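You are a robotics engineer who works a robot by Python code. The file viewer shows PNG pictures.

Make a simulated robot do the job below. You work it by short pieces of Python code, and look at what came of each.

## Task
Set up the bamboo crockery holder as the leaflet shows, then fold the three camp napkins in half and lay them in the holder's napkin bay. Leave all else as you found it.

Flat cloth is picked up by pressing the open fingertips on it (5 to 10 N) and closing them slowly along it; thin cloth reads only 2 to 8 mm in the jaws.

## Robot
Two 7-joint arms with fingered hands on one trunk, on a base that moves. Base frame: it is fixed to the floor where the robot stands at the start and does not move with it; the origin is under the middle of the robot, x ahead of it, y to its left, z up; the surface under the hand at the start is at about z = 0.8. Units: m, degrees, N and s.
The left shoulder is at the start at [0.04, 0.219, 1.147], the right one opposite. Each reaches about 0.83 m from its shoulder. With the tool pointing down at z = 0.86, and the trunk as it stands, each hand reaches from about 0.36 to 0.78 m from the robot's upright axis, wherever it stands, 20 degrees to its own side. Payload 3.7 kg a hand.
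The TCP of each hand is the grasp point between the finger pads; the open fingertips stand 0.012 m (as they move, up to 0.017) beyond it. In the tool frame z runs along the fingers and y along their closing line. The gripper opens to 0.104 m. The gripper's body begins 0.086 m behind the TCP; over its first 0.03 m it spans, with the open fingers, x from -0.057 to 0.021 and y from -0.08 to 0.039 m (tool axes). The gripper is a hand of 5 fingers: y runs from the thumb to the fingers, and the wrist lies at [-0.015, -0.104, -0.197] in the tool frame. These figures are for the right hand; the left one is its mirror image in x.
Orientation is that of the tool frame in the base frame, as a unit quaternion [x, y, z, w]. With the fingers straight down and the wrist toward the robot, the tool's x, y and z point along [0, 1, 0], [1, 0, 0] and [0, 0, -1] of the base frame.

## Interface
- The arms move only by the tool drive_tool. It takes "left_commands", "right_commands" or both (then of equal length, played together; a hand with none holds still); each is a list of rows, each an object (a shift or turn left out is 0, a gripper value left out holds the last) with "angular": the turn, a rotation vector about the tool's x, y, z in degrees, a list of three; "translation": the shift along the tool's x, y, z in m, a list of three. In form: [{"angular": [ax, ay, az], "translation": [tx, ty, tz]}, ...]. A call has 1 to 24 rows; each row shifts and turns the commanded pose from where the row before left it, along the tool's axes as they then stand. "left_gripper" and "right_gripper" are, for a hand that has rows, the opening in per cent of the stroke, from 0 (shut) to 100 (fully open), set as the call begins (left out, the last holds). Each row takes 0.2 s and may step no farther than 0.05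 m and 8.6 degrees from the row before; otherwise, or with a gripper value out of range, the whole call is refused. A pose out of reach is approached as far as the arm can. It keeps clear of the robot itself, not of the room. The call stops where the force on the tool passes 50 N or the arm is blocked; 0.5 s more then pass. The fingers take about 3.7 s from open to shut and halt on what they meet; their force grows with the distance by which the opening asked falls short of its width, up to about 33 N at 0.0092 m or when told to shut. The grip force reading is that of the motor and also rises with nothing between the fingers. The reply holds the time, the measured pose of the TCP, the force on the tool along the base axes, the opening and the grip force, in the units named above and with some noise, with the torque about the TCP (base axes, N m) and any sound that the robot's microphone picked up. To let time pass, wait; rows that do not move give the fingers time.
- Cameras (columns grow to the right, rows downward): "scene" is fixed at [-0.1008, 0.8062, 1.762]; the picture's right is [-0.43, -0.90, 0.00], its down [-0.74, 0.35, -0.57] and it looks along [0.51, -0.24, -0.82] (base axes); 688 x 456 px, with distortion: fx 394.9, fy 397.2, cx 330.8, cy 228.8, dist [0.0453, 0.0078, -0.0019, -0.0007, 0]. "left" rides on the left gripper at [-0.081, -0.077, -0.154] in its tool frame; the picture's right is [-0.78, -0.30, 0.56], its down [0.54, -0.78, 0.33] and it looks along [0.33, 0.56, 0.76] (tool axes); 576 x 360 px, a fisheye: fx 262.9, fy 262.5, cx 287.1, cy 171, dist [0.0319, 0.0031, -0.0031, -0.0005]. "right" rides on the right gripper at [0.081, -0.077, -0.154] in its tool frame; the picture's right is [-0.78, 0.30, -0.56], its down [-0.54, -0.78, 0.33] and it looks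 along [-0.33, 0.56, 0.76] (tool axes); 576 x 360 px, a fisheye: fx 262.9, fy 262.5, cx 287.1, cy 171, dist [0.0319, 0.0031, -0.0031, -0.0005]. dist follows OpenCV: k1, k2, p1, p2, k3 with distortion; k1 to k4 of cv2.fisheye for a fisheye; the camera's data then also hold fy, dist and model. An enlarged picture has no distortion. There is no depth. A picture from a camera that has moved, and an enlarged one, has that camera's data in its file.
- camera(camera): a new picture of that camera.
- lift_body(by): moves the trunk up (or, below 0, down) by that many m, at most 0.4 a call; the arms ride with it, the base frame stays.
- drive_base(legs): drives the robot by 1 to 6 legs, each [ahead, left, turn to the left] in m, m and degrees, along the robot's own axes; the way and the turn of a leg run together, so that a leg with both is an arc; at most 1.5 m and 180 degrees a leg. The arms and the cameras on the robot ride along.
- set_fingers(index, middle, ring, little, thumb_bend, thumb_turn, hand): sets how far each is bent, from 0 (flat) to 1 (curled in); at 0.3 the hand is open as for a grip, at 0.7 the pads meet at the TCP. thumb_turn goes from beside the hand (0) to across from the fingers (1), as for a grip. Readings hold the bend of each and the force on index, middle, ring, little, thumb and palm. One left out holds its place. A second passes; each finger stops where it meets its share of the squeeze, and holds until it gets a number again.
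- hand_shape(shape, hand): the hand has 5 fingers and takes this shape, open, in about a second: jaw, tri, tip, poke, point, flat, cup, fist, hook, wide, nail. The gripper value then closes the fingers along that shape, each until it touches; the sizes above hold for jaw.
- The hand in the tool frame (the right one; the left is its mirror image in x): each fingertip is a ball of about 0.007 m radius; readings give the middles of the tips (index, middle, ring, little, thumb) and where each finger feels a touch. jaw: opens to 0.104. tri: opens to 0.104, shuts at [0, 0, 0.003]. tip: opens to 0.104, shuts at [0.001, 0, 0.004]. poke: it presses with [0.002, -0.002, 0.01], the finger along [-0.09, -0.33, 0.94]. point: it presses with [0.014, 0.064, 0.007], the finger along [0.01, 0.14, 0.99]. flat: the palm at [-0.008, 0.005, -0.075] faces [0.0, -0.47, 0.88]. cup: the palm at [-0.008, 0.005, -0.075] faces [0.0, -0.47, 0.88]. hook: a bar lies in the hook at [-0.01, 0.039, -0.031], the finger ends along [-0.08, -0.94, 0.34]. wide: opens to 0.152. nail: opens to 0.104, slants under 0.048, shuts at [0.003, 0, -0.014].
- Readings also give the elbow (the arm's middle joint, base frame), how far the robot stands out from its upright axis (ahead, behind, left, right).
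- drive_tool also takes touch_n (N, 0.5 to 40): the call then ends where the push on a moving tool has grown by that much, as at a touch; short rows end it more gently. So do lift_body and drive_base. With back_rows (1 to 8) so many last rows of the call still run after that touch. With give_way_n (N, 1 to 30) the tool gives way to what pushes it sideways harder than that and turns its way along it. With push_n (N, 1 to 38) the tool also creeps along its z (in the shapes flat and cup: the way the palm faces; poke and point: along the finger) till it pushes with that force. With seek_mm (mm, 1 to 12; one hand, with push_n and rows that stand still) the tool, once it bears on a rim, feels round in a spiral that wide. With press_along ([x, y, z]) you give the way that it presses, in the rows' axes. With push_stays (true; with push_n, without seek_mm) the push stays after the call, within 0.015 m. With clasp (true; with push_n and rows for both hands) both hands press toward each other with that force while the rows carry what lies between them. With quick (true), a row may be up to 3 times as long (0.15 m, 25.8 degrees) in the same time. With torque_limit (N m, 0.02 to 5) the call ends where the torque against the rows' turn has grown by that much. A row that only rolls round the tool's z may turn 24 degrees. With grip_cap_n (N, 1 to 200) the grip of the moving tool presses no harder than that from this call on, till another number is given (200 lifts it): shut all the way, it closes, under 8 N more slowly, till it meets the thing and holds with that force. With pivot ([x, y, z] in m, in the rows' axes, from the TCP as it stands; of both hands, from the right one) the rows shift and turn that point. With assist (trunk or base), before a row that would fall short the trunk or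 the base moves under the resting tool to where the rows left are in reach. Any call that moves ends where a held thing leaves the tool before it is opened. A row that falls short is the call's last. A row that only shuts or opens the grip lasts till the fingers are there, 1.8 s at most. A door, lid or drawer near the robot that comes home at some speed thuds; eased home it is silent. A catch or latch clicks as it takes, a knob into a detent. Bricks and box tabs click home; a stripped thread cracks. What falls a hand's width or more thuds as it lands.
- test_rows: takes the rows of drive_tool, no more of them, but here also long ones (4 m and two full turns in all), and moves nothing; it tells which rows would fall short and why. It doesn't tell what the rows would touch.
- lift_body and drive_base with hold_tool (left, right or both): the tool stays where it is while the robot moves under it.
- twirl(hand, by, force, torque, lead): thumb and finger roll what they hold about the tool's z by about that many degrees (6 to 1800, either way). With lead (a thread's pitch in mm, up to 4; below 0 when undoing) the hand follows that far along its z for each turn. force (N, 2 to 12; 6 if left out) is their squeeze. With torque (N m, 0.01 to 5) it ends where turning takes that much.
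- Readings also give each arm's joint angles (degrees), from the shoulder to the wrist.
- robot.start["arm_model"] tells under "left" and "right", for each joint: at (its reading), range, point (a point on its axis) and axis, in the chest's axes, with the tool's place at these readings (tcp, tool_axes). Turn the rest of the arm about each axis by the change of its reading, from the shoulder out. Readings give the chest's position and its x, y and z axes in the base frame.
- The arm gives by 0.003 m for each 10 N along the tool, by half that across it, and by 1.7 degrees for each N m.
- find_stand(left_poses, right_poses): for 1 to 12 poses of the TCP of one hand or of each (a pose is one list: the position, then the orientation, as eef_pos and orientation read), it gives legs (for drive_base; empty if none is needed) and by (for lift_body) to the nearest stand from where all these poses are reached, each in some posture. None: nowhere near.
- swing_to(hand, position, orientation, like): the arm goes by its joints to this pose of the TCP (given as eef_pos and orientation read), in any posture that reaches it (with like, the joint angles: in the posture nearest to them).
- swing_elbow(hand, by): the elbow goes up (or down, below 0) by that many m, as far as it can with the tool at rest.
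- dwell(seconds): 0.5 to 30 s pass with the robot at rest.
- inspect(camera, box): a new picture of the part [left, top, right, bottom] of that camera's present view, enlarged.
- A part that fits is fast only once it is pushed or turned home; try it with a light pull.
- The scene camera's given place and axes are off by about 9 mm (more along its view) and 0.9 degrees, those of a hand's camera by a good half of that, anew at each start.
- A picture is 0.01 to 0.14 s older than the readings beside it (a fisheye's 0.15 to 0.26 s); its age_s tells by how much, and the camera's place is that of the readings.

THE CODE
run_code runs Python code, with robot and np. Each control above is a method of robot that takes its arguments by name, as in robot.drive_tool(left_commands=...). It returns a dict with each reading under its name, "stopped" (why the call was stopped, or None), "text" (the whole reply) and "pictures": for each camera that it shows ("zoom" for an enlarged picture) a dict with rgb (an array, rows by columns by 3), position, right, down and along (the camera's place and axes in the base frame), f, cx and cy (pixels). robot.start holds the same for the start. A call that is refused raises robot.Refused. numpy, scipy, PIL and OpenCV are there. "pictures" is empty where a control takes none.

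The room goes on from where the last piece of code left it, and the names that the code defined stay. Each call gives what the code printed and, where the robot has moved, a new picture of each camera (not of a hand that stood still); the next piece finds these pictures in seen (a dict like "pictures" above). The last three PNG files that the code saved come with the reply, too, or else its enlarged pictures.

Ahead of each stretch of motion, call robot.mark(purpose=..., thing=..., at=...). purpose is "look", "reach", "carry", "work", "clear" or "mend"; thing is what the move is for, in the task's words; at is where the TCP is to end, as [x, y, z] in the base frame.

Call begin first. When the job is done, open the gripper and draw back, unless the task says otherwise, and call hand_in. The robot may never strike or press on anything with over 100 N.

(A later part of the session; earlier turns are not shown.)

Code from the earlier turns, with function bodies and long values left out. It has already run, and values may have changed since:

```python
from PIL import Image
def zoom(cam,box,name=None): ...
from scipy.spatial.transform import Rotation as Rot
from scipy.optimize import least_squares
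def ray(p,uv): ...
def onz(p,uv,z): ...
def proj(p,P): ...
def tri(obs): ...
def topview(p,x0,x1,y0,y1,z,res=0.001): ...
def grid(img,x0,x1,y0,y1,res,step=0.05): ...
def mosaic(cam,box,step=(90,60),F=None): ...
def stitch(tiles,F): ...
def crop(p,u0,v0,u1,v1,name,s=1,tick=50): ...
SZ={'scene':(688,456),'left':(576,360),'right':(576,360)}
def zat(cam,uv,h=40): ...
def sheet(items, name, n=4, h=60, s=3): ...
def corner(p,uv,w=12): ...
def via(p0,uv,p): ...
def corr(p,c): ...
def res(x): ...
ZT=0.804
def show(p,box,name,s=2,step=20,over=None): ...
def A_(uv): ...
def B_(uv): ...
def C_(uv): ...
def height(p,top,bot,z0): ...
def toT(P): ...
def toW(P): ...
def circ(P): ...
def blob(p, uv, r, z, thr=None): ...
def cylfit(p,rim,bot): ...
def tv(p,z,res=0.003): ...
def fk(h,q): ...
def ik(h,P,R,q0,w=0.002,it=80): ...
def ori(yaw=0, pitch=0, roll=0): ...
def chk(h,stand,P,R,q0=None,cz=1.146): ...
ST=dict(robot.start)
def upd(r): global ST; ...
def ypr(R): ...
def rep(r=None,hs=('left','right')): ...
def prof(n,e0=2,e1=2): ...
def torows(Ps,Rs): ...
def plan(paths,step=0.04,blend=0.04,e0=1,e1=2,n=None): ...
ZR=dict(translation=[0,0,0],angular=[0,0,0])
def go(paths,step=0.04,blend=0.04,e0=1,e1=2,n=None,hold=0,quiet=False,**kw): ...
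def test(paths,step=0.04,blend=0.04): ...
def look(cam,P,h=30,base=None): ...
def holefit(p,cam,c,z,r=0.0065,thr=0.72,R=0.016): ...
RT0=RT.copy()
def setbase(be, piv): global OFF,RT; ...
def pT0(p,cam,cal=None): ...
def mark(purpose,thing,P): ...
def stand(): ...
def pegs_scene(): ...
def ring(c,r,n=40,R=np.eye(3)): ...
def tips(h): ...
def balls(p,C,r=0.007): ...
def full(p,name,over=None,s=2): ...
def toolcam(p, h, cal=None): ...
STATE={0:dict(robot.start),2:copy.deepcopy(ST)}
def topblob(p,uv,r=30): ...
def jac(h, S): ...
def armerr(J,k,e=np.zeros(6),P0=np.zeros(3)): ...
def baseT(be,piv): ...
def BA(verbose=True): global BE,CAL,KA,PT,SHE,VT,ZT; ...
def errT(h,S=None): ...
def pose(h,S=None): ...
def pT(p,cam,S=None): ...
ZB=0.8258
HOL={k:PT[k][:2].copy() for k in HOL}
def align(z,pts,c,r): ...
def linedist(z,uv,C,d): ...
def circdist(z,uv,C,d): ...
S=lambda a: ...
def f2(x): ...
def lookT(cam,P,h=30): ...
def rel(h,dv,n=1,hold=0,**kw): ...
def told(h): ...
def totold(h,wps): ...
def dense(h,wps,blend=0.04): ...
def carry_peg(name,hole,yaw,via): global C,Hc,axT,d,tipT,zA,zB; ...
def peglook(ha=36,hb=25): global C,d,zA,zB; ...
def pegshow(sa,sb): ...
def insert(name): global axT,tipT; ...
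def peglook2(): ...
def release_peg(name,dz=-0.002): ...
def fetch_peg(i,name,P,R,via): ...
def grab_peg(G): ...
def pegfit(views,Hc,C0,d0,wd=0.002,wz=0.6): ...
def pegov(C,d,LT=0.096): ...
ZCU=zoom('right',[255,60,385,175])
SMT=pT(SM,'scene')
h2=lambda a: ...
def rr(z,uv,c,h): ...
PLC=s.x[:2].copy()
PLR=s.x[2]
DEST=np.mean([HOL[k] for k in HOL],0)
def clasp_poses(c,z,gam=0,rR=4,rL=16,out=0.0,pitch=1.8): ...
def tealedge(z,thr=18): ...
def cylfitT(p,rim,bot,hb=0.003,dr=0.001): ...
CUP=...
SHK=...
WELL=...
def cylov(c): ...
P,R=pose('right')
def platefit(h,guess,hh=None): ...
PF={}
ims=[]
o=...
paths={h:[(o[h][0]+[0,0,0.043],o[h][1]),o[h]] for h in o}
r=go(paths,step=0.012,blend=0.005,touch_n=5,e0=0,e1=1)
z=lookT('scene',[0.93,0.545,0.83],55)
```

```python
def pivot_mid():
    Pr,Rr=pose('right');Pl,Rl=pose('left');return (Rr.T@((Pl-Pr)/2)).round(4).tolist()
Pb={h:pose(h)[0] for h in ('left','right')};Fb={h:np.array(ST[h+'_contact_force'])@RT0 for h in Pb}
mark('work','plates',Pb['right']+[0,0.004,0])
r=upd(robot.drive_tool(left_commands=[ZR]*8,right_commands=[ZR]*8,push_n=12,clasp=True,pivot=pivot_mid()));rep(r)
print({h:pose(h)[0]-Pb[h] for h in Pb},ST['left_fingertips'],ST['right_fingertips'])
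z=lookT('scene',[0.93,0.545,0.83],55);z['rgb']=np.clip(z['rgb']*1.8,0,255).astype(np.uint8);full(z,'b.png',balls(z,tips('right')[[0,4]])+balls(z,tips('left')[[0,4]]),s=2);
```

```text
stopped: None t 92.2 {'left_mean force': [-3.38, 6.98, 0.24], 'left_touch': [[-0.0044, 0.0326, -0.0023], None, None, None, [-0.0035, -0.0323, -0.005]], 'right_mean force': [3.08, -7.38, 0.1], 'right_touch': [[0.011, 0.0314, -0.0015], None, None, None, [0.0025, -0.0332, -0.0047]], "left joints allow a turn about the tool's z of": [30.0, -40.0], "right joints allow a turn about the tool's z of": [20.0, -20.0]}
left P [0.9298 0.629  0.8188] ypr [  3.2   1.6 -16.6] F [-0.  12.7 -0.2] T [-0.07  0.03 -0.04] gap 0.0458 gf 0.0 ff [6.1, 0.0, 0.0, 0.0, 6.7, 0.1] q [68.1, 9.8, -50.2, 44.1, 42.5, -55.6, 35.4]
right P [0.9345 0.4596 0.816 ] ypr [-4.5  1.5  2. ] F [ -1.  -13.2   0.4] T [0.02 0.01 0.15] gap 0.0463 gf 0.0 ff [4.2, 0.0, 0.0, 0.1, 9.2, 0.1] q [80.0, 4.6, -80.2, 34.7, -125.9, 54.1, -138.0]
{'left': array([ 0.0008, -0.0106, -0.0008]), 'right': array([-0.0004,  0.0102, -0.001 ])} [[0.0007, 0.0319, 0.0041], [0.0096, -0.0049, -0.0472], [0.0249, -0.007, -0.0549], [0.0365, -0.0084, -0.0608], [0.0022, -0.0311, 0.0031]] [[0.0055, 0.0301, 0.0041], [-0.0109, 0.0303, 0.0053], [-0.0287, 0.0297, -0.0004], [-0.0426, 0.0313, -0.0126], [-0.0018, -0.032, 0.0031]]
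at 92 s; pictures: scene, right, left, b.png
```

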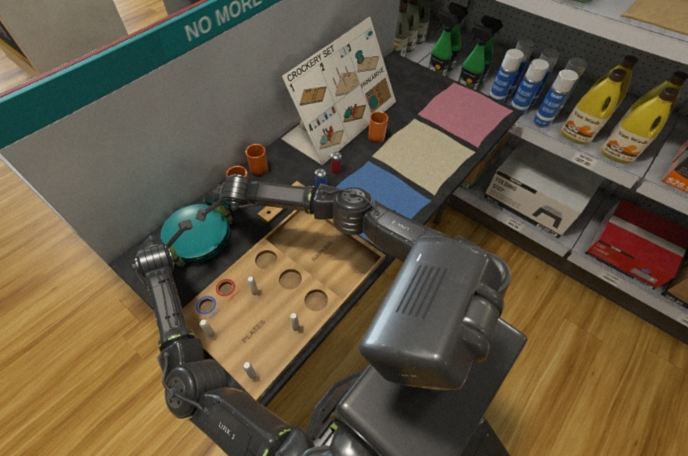

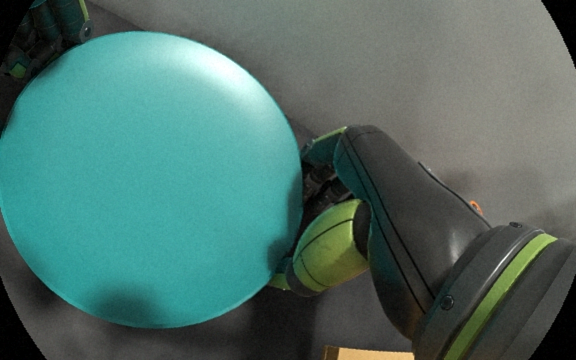

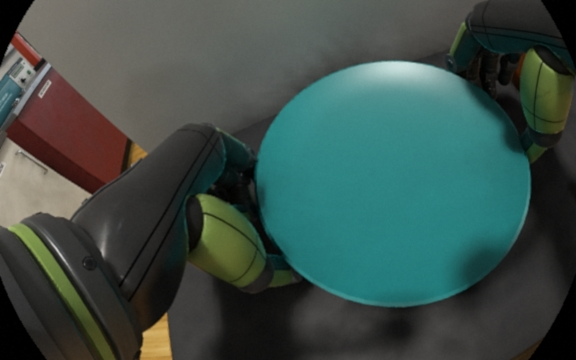

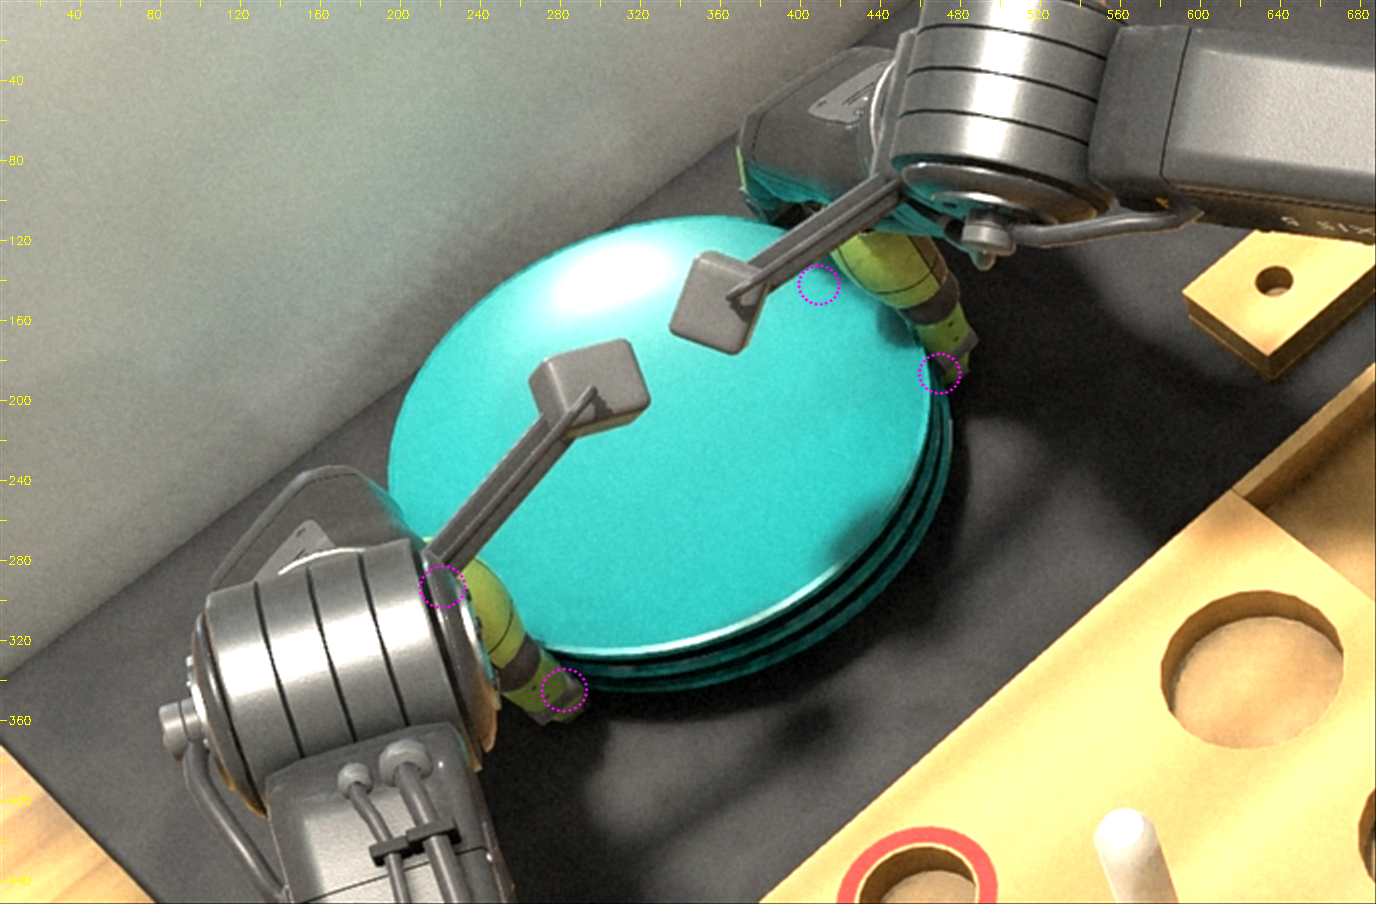

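```python
mark('carry','plates',[DEST[0],DEST[1]-0.085,0.842])
F1={h:np.array(ST[h+'_contact_force'])@RT0 for h in Pb}
r=upd(robot.lift_body(by=0.02));rep(r)
z=lookT('scene',[0.93,0.545,0.84],55);z['rgb']=np.clip(z['rgb']*1.8,0,255).astype(np.uint8);full(z,'b.png',s=2);
```

```text
stopped: None t 93.1 {'left_touch': [[-0.0048, 0.0321, -0.0038], None, None, None, [-0.0047, -0.0324, -0.0053]], 'right_touch': [[0.0117, 0.0315, -0.0026], None, None, None, [0.004, -0.032, -0.0052]]}
left P [0.9303 0.63   0.8367] ypr [  3.2   1.4 -16.5] F [ 0.9 14.1 -1.8] T [-0.06  0.08 -0.07] gap 0.0475 gf 0.1 ff [6.6, 0.1, 0.0, 0.0, 7.7, 0.0] q [67.9, 9.9, -50.4, 44.2, 42.6, -55.5, 35.3]
right P [0.9355 0.4588 0.8333] ypr [-4.4  1.5  2. ] F [ -0.3 -14.   -2.2] T [ 0.01 -0.03  0.25] gap 0.0463 gf 0.0 ff [3.5, 0.0, 0.0, 0.1, 11.3, 0.0] q [79.6, 4.7, -79.8, 34.7, -126.4, 53.9, -138.2]
at 93 s; pictures: scene, right, left, b.png
```

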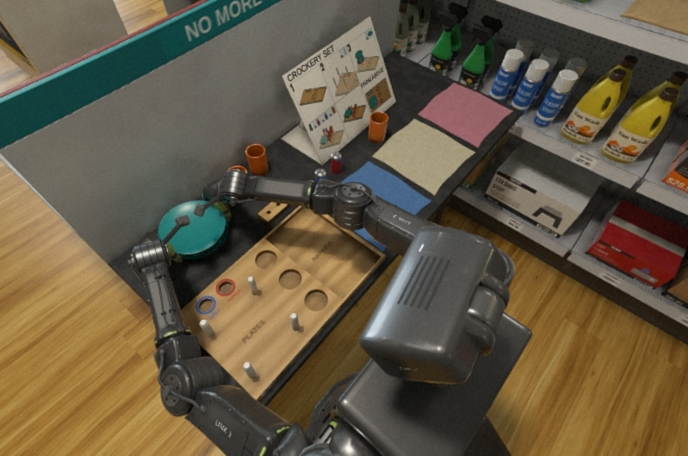

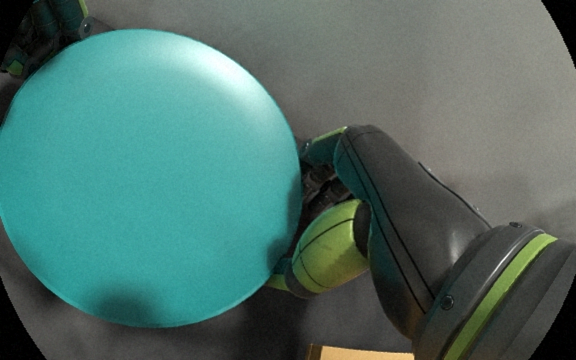

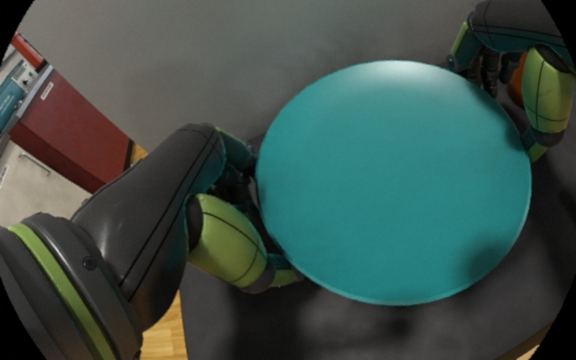

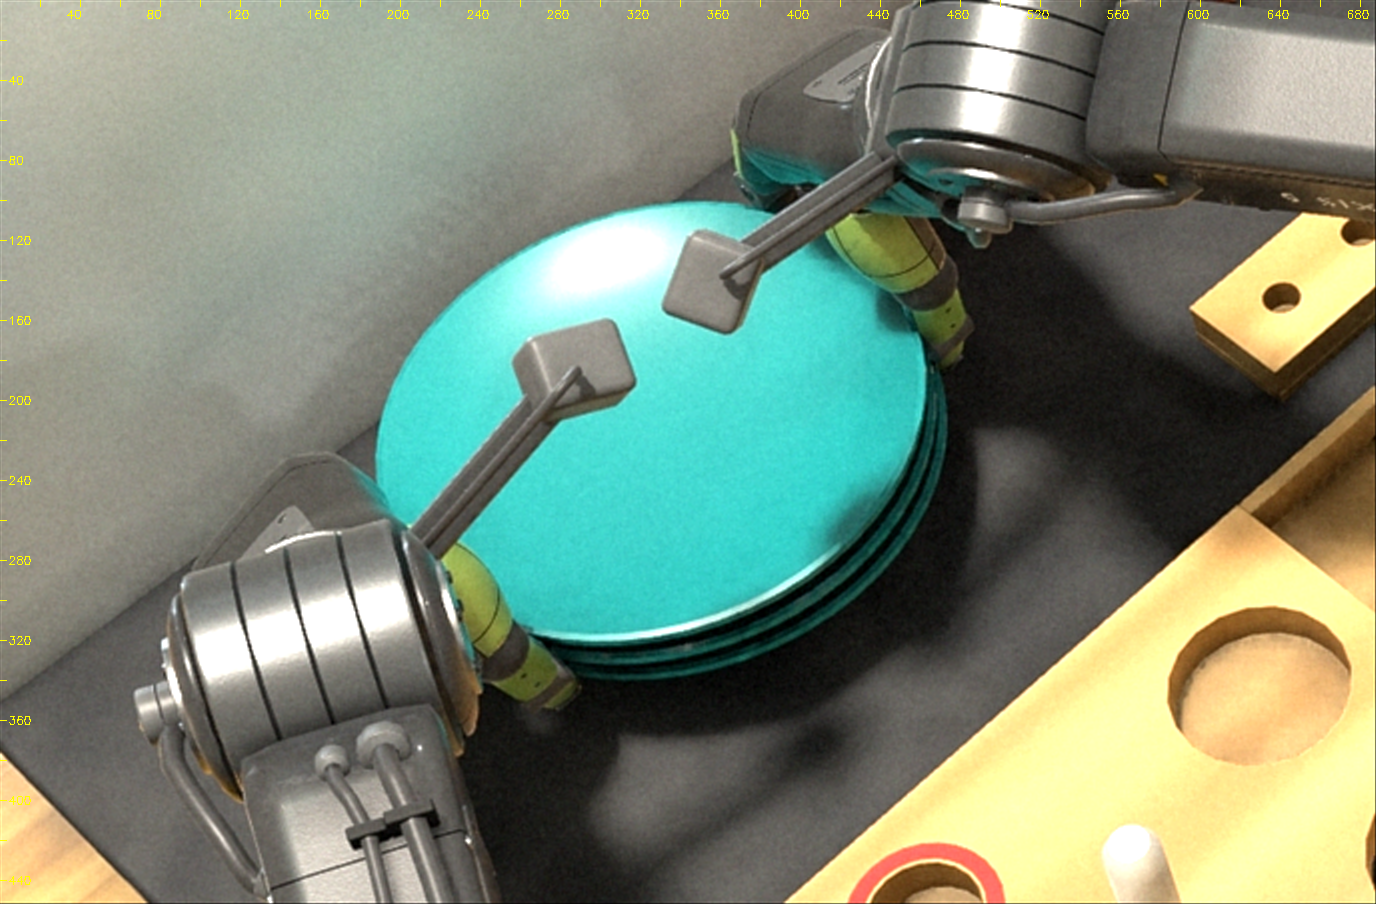

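```python
r=upd(robot.lift_body(by=0.11));rep(r)
for h in ('right','left'):
    PF[h],z=platefit(h,[0.933,0.547,0.977])
def both_rows(dv,n,e0=2,e1=2):
    u=np.diff(prof(n,e0,e1));return {h+'_commands':[dict(translation=(pose(h)[1].T@np.array(dv)*k).tolist(),angular=[0,0,0]) for k in u] for h in ('left','right')}
mid=(PF['left']+PF['right'])/2;dv=np.r_[DEST-mid[:2],0];print(mid,dv)
print(robot.test_rows(**both_rows(dv,18))['text'])
```

```text
stopped: None t 95.0 {'left_touch': [[-0.005, 0.0305, -0.0034], None, None, None, [-0.0042, -0.0328, -0.0046]], 'right_touch': [[0.0108, 0.0304, -0.0019], None, None, None, [0.005, -0.0326, -0.0044]]}
left P [0.9307 0.6307 0.9462] ypr [  3.1   1.4 -16.6] F [ 1.  15.  -1.8] T [-0.06  0.06 -0.16] gap 0.0451 gf 0.1 ff [6.5, 0.1, 0.0, 0.0, 9.7, 0.1] q [67.6, 10.1, -50.1, 44.7, 42.4, -55.7, 35.2]
right P [0.9359 0.4592 0.9437] ypr [-4.2  1.6  1.9] F [ -0.5 -14.9  -2.3] T [ 0.02 -0.03  0.38] gap 0.0456 gf 0.0 ff [2.3, 0.1, 0.1, 0.1, 13.6, 0.1] q [79.7, 5.0, -80.1, 35.3, -126.1, 53.9, -138.1]
right plate [0.934  0.5526 0.9719] med res 0.0003136211714187265
left plate [0.9359 0.5477 0.9742] med res 0.000699386460924753
[0.935  0.5502 0.9731] [-0.3322  0.0878  0.    ]
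every row is in reach
left fingertips at the last pose, as now bent (base frame): [[0.267, 0.913, 0.943], [0.225, 0.917, 0.989], [0.213, 0.931, 0.992], [0.207, 0.941, 0.994], [0.212, 0.884, 0.943]]
right fingertips at the last pose, as now bent (base frame): [[0.333, 0.778, 0.947], [0.339, 0.762, 0.946], [0.345, 0.746, 0.95], [0.353, 0.732, 0.961], [0.279, 0.75, 0.946]]
at 95 s; pictures: scene, right, left, 288_zoom.png, 290_zoom.png
```

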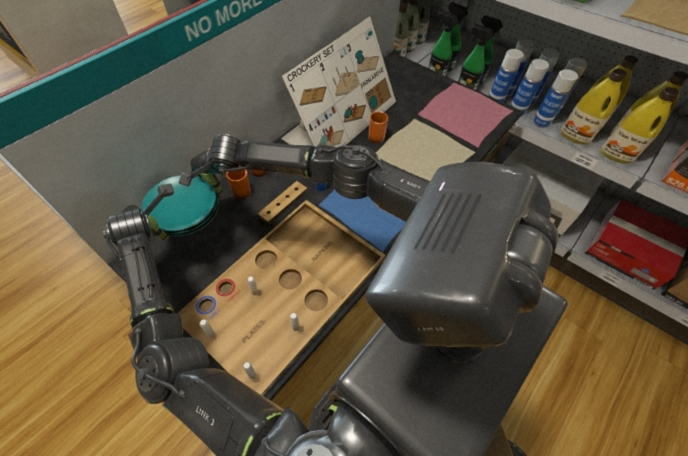

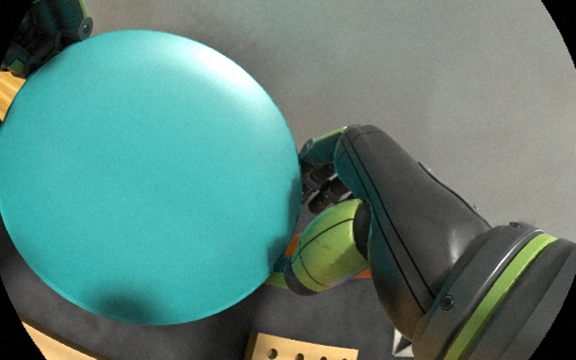

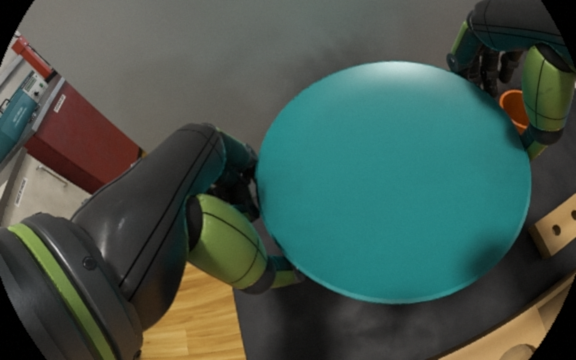

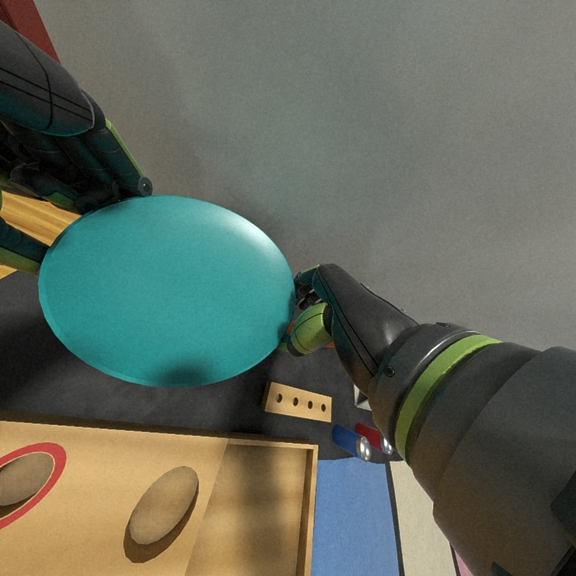

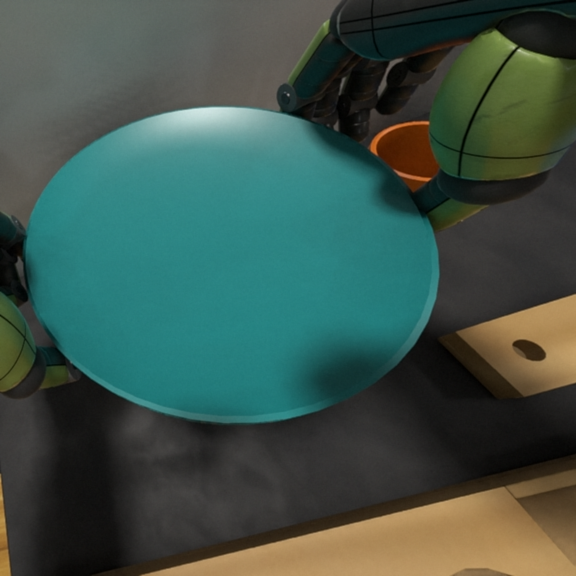

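```python
dv=np.array([DEST[0]-0.935,DEST[1]-0.5485,0]);paths={}
for h,dy,dr in [('right',2.0,1.5),('left',-1.0,0)]:
    P,R=pose(h);Rn=Rot.from_euler('zx',[dy,dr],degrees=True).as_matrix()@R
    paths[h]=[(P+dv*0.25,Rn),(P+dv,Rn)]
r=go(paths,n=17,e0=2,e1=3,blend=0.0,push_n=13,clasp=True)
PT_={}
for h in ('right','left'):
    PF[h],z=platefit(h,[*DEST,0.973])
z=lookT('scene',[*DEST,0.92],70);full(z,'b.png',s=2);print(ST['left_elbow']@RT0,ST['right_elbow']@RT0,ST['chest position'])
```

```text
stopped: None t 98.9 {'left_touch': [[-0.0046, 0.0309, -0.0032], None, None, None, [-0.0049, -0.0319, -0.0045]], 'right_touch': [[0.0109, 0.0321, -0.0008], None, None, None, [0.0053, -0.0314, -0.005]], "left joints allow a turn about the tool's z of": [240.0, -90.0], "right joints allow a turn about the tool's z of": [280.0, -70.0]}
right P [0.6021 0.548  0.9455] ypr [-2.4  1.7  3.4] F [  1.3 -13.3  -2.3] T [0.01 0.02 0.01] gap 0.0458 gf 0.0 ff [6.5, 0.0, 0.0, 0.0, 7.5, 0.0] q [72.7, 20.9, -90.1, 124.0, -145.5, 98.7, -79.3]
left P [0.5967 0.7231 0.9458] ypr [  2.2   1.7 -16.5] F [-0.6 13.3 -1.8] T [-0.06  0.05 -0.11] gap 0.0451 gf 0.0 ff [6.2, 0.0, 0.0, 0.1, 8.8, 0.0] q [24.7, 59.4, -38.8, 138.2, 34.3, -73.8, 70.6]
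right plate [0.602  0.6404 0.9751] med res 0.00033691866209458604
left plate [0.6013 0.6392 0.9749] med res 0.0004163821045586463
[0.331  1.0389 1.0681] [0.5275 0.2374 1.128 ] [-0.0491, 0.5896, 1.2174]
at 99 s; pictures: scene, right, left, b.png
```

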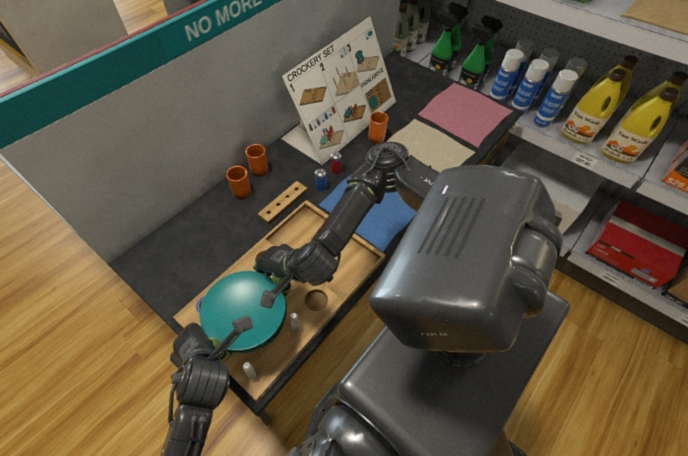

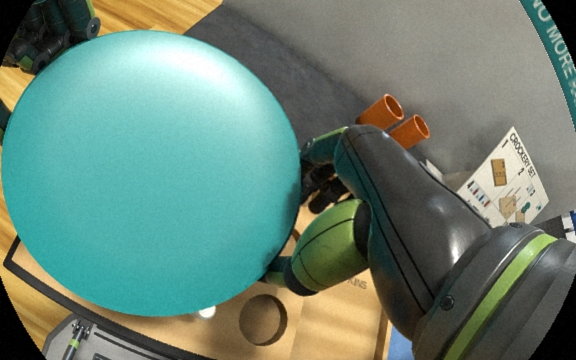

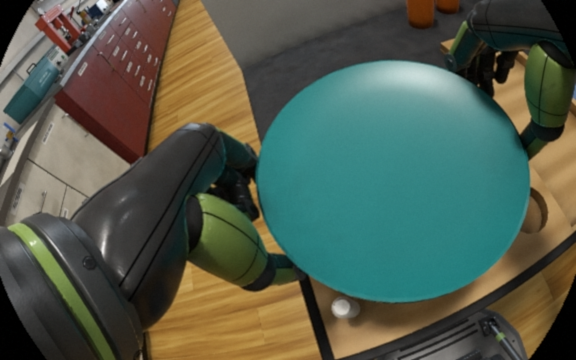

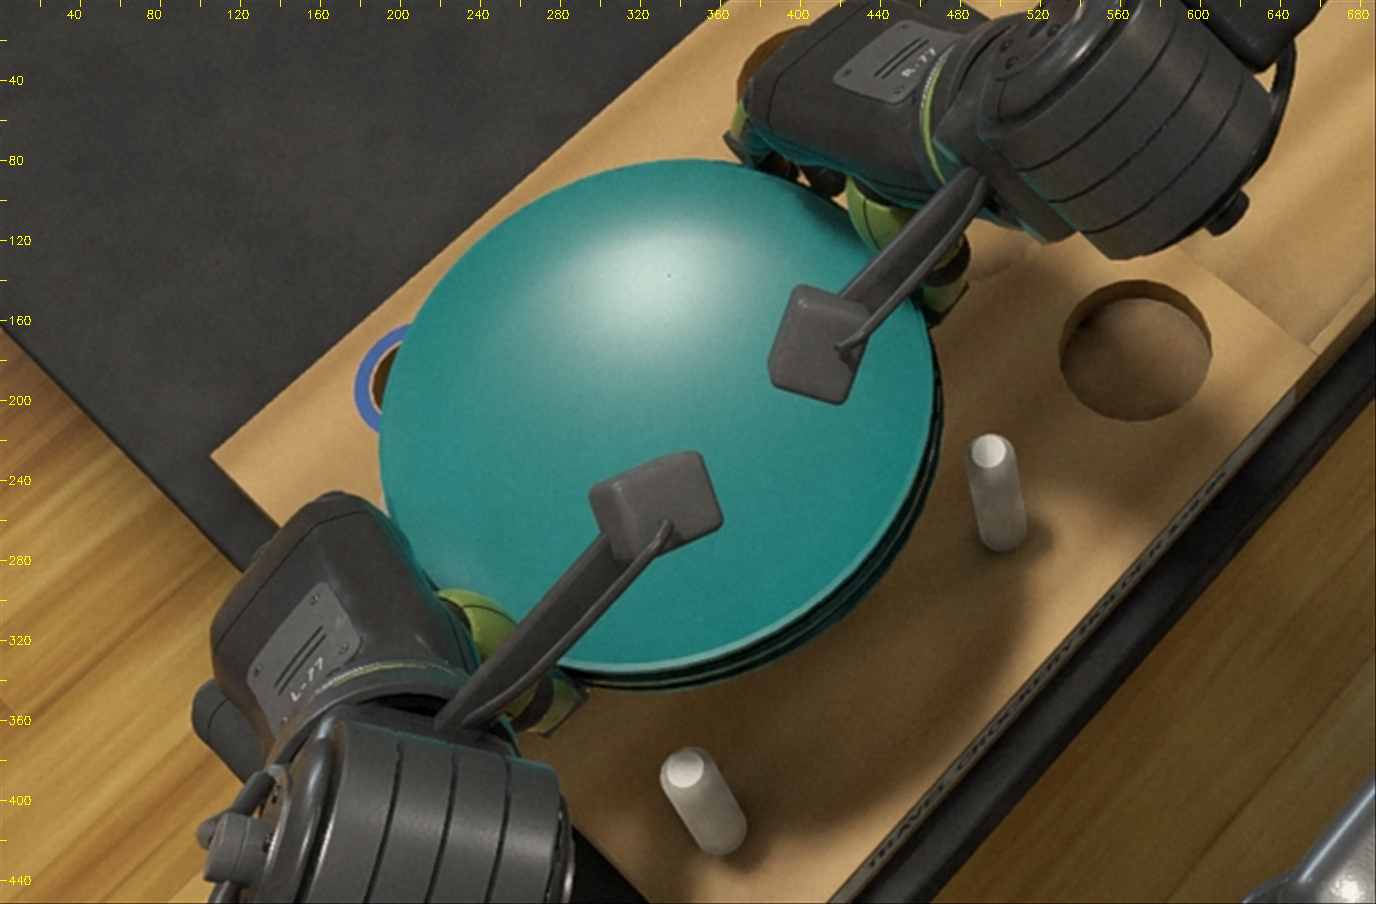

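```python
zs=z
top=h2([(379,440),(420,308),(530,200),(690,158),(830,198),(933,400),(900,510),(800,622),(680,669),(600,672)]);bot=h2([(942,425),(915,520),(830,625),(720,683),(650,692),(600,688)])
for hh in (0.973,0.975,0.977):
    ct,rt=circ(onz(zs,top,hh));s=least_squares(lambda x:rr(zs,bot,x,hh-0.0284)-rt,ct);print(hh,ct,rt,'bottom',s.x)
print('pegs scene',onz(zs,h2([(988,451),(684,768)]),ZB+0.078),HOL['h_nr'],HOL['h_nl'],DEST)
ims=[]
for h,k in [('right','h_nr'),('left','h_nl')]:
    Pk=np.r_[HOL[k],ZB+0.078];z=lookT(h,Pk,35);ims.append(full(z,None,[ring(Pk,0.0058),ring(Pk-[0,0,0.008],0.0089),ring(PF[h],PLR,200)],s=1.2))
Image.fromarray(np.hstack(ims)).save('a.png')
print(tips('right')[[0,4]],tips('left')[[0,4]])
```

```text
0.973 [0.6012 0.6403] 0.0905090012905654 bottom [0.6032 0.6377]
0.975 [0.6003 0.6407] 0.09028252094642493 bottom [0.6023 0.6381]
0.977 [0.5994 0.641 ] 0.0900560406022855 bottom [0.6014 0.6384]
pegs scene [[0.5293 0.5657 0.9038]
 [0.5301 0.711  0.9038]] [0.5301 0.5657] [0.5306 0.7109] [0.6028 0.638 ]
[[0.6335 0.5525 0.9438]
 [0.5723 0.55   0.9418]] [[0.6266 0.723  0.9433]
 [0.5658 0.7208 0.9417]]
at 99 s; pictures: a.png
```

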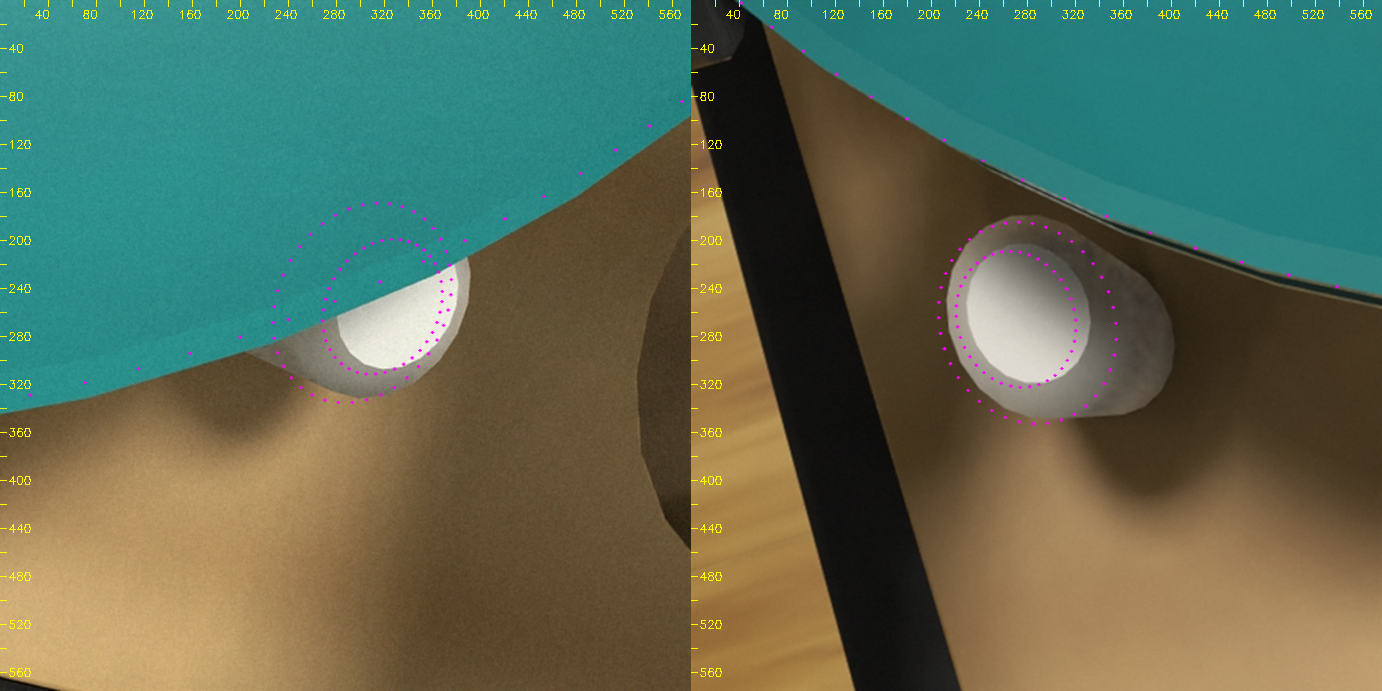

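```python
r=upd(robot.drive_tool(**both_rows([0.001,-0.0017,-0.012],3,1,1),push_n=13,clasp=True));rep(r)
r=upd(robot.lift_body(by=-0.096,touch_n=3.5));rep(r);print(tips('right')[[0,4]],tips('left')[[0,4]])
z=lookT('scene',[*DEST,0.86],70);full(z,'b.png',s=2);
```

```text
stopped: None t 100.1 {'left_touch': [[-0.0038, 0.0308, -0.0028], None, None, None, [-0.0047, -0.0324, -0.0063]], 'right_touch': [[0.0102, 0.031, -0.0016], None, None, None, [0.0061, -0.0319, -0.0046]], "left joints allow a turn about the tool's z of": [240.0, -90.0], "right joints allow a turn about the tool's z of": [280.0, -70.0]}
left P [0.5973 0.7212 0.9352] ypr [  2.2   1.7 -16.6] F [-1.  13.2 -1.5] T [-0.05  0.04 -0.07] gap 0.0456 gf 0.1 ff [6.4, 0.1, 0.0, 0.0, 8.1, 0.1] q [23.3, 58.7, -39.7, 137.3, 32.2, -72.6, 70.6]
right P [0.6038 0.5467 0.9332] ypr [-2.6  1.6  3.4] F [  1.2 -12.9  -2.4] T [-0.02 -0.04 -0.06] gap 0.0449 gf 0.0 ff [7.4, 0.0, 0.1, 0.0, 6.8, 0.1] q [71.7, 21.2, -91.4, 123.1, -147.2, 97.3, -79.0]
stopped: the force on the tool changed by as much as was asked; the commanded pose is now the measured one t 106.1 {'left_touch': [[-0.0066, 0.0307, -0.0041], None, None, None, [-0.0086, -0.0312, -0.0057]], 'right_touch': [[0.013, 0.0311, -0.0022], None, None, None, [0.0079, -0.0325, -0.0064]]}
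left P [0.598  0.7235 0.8444] ypr [  2.4   1.7 -16.6] F [-0.5  6.4 -0.5] T [-0.01 -0.   -0.06] gap 0.0432 gf 0.0 ff [3.1, 0.0, 0.0, 0.0, 4.9, 0.0] q [23.3, 58.9, -39.5, 137.0, 32.4, -72.3, 70.5]
right P [0.605  0.5446 0.8438] ypr [-3.   1.7  3.4] F [ 0.4 -5.5  0.8] T [-0.01  0.   -0.04] gap 0.0451 gf 0.1 ff [3.3, 0.1, 0.0, 0.0, 3.2, 0.1] q [71.7, 21.5, -91.2, 123.0, -147.1, 97.5, -79.1]
[[0.6347 0.5502 0.8408]
 [0.5741 0.547  0.8393]] [[0.627  0.7223 0.8413]
 [0.5682 0.7199 0.8409]]
at 106 s; pictures: scene, right, left, b.png
```

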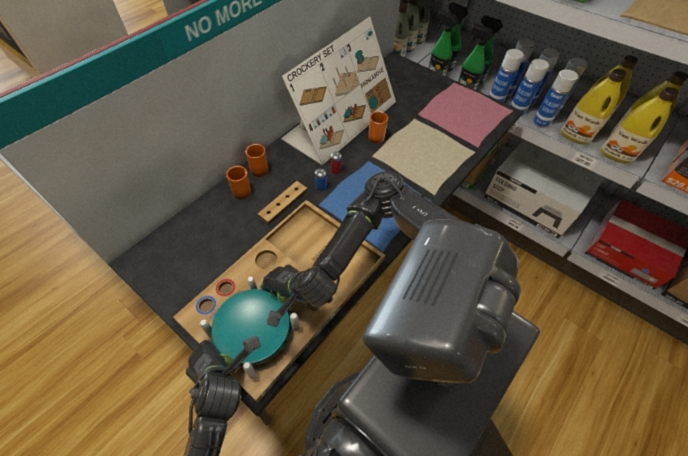

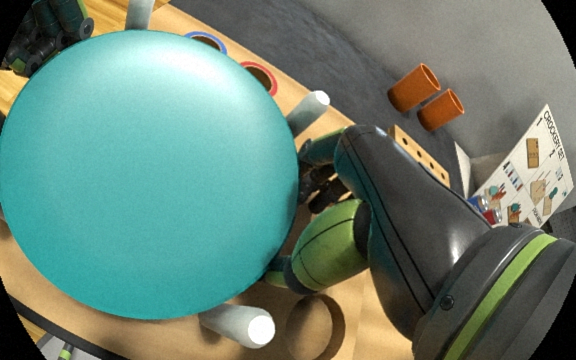

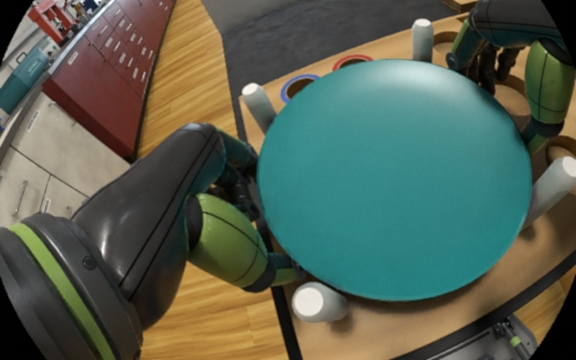

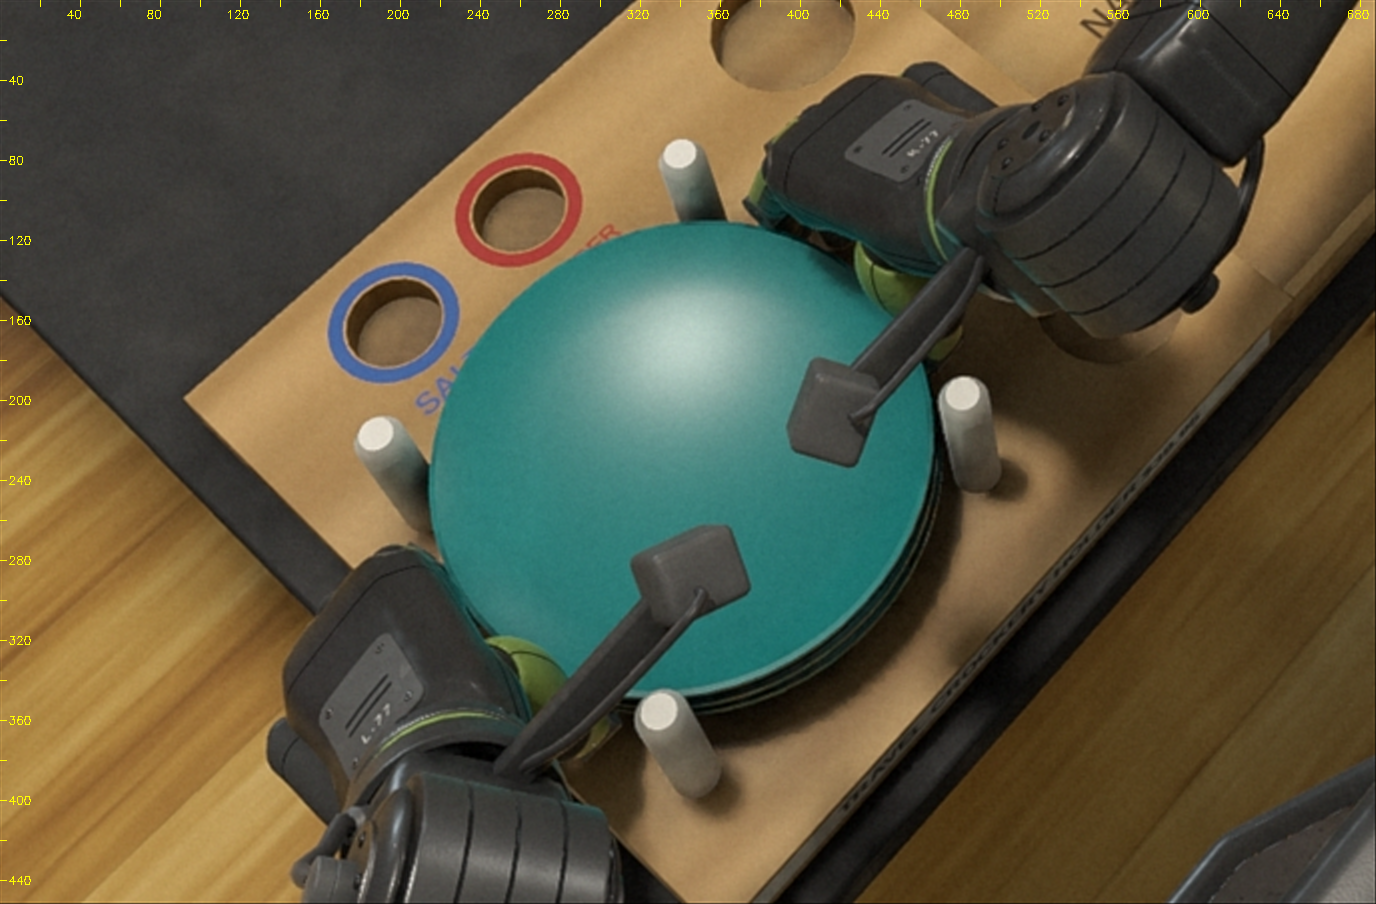

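```python
Pr,Rr=pose('right');Pl,Rl=pose('left')
mark('clear','plates',[0.62,0.47,0.96])
r=go({'right':[(Pr+[0,-0.014,0],Rr),(Pr+[0,-0.02,0.03],Rr)],'left':[(Pl+[0,0.014,0],Rl),(Pl+[0,0.022,0.03],Rl)]},step=0.012,blend=0.006,e0=1,e1=0,quiet=True)
r=go({'right':[(Pr+[0,-0.025,0.095],Rr),([0.66,0.40,0.965],ori())],'left':[(Pl+[0,0.035,0.095],Rl),([0.53,0.93,1.0],ori())]},e0=0,right_gripper=56)
z=lookT('scene',[*DEST,0.86],70);full(z,'b.png',[ring([*DEST,ZB+0.047],0.09,60)]+[ring([*HOL[k],ZB+0.078],0.0058,16) for k in HOL],s=2)
z=pT(zoom('left',[400,0,576,180]),'left');full(z,'a.png',s=1.6);print(ST['chest position'],ST['stands out'])
```

```text
stopped: None t 110.3 {"left joints allow a turn about the tool's z of": [120.0, -150.0], "right joints allow a turn about the tool's z of": [310.0, -50.0]}
right P [0.6592 0.3994 0.9652] ypr [-0.1 -0.2  0.4] F [ 0.3  0.6 -0.4] T [-0.07  0.02 -0.03] gap 0.0571 gf 0.1 ff [0.0, 0.1, 0.1, 0.0, 0.0, 0.0] q [87.3, 48.1, -78.9, 124.8, -121.7, 87.9, -106.1]
left P [0.5295 0.9294 1.0011] ypr [ 0.1 -0.1  0. ] F [ 0.3 -0.3  0.1] T [0.03 0.04 0.02] gap 0.0451 gf 0.0 ff [0.0, 0.1, 0.0, 0.0, 0.1, 0.1] q [40.5, 122.5, -38.7, 136.9, 90.2, -44.6, 35.2]
[-0.0504, 0.5881, 1.1268] [0.53, 0.37, 0.57, 0.51]
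at 110 s; pictures: scene, right, left, b.png, a.png
```

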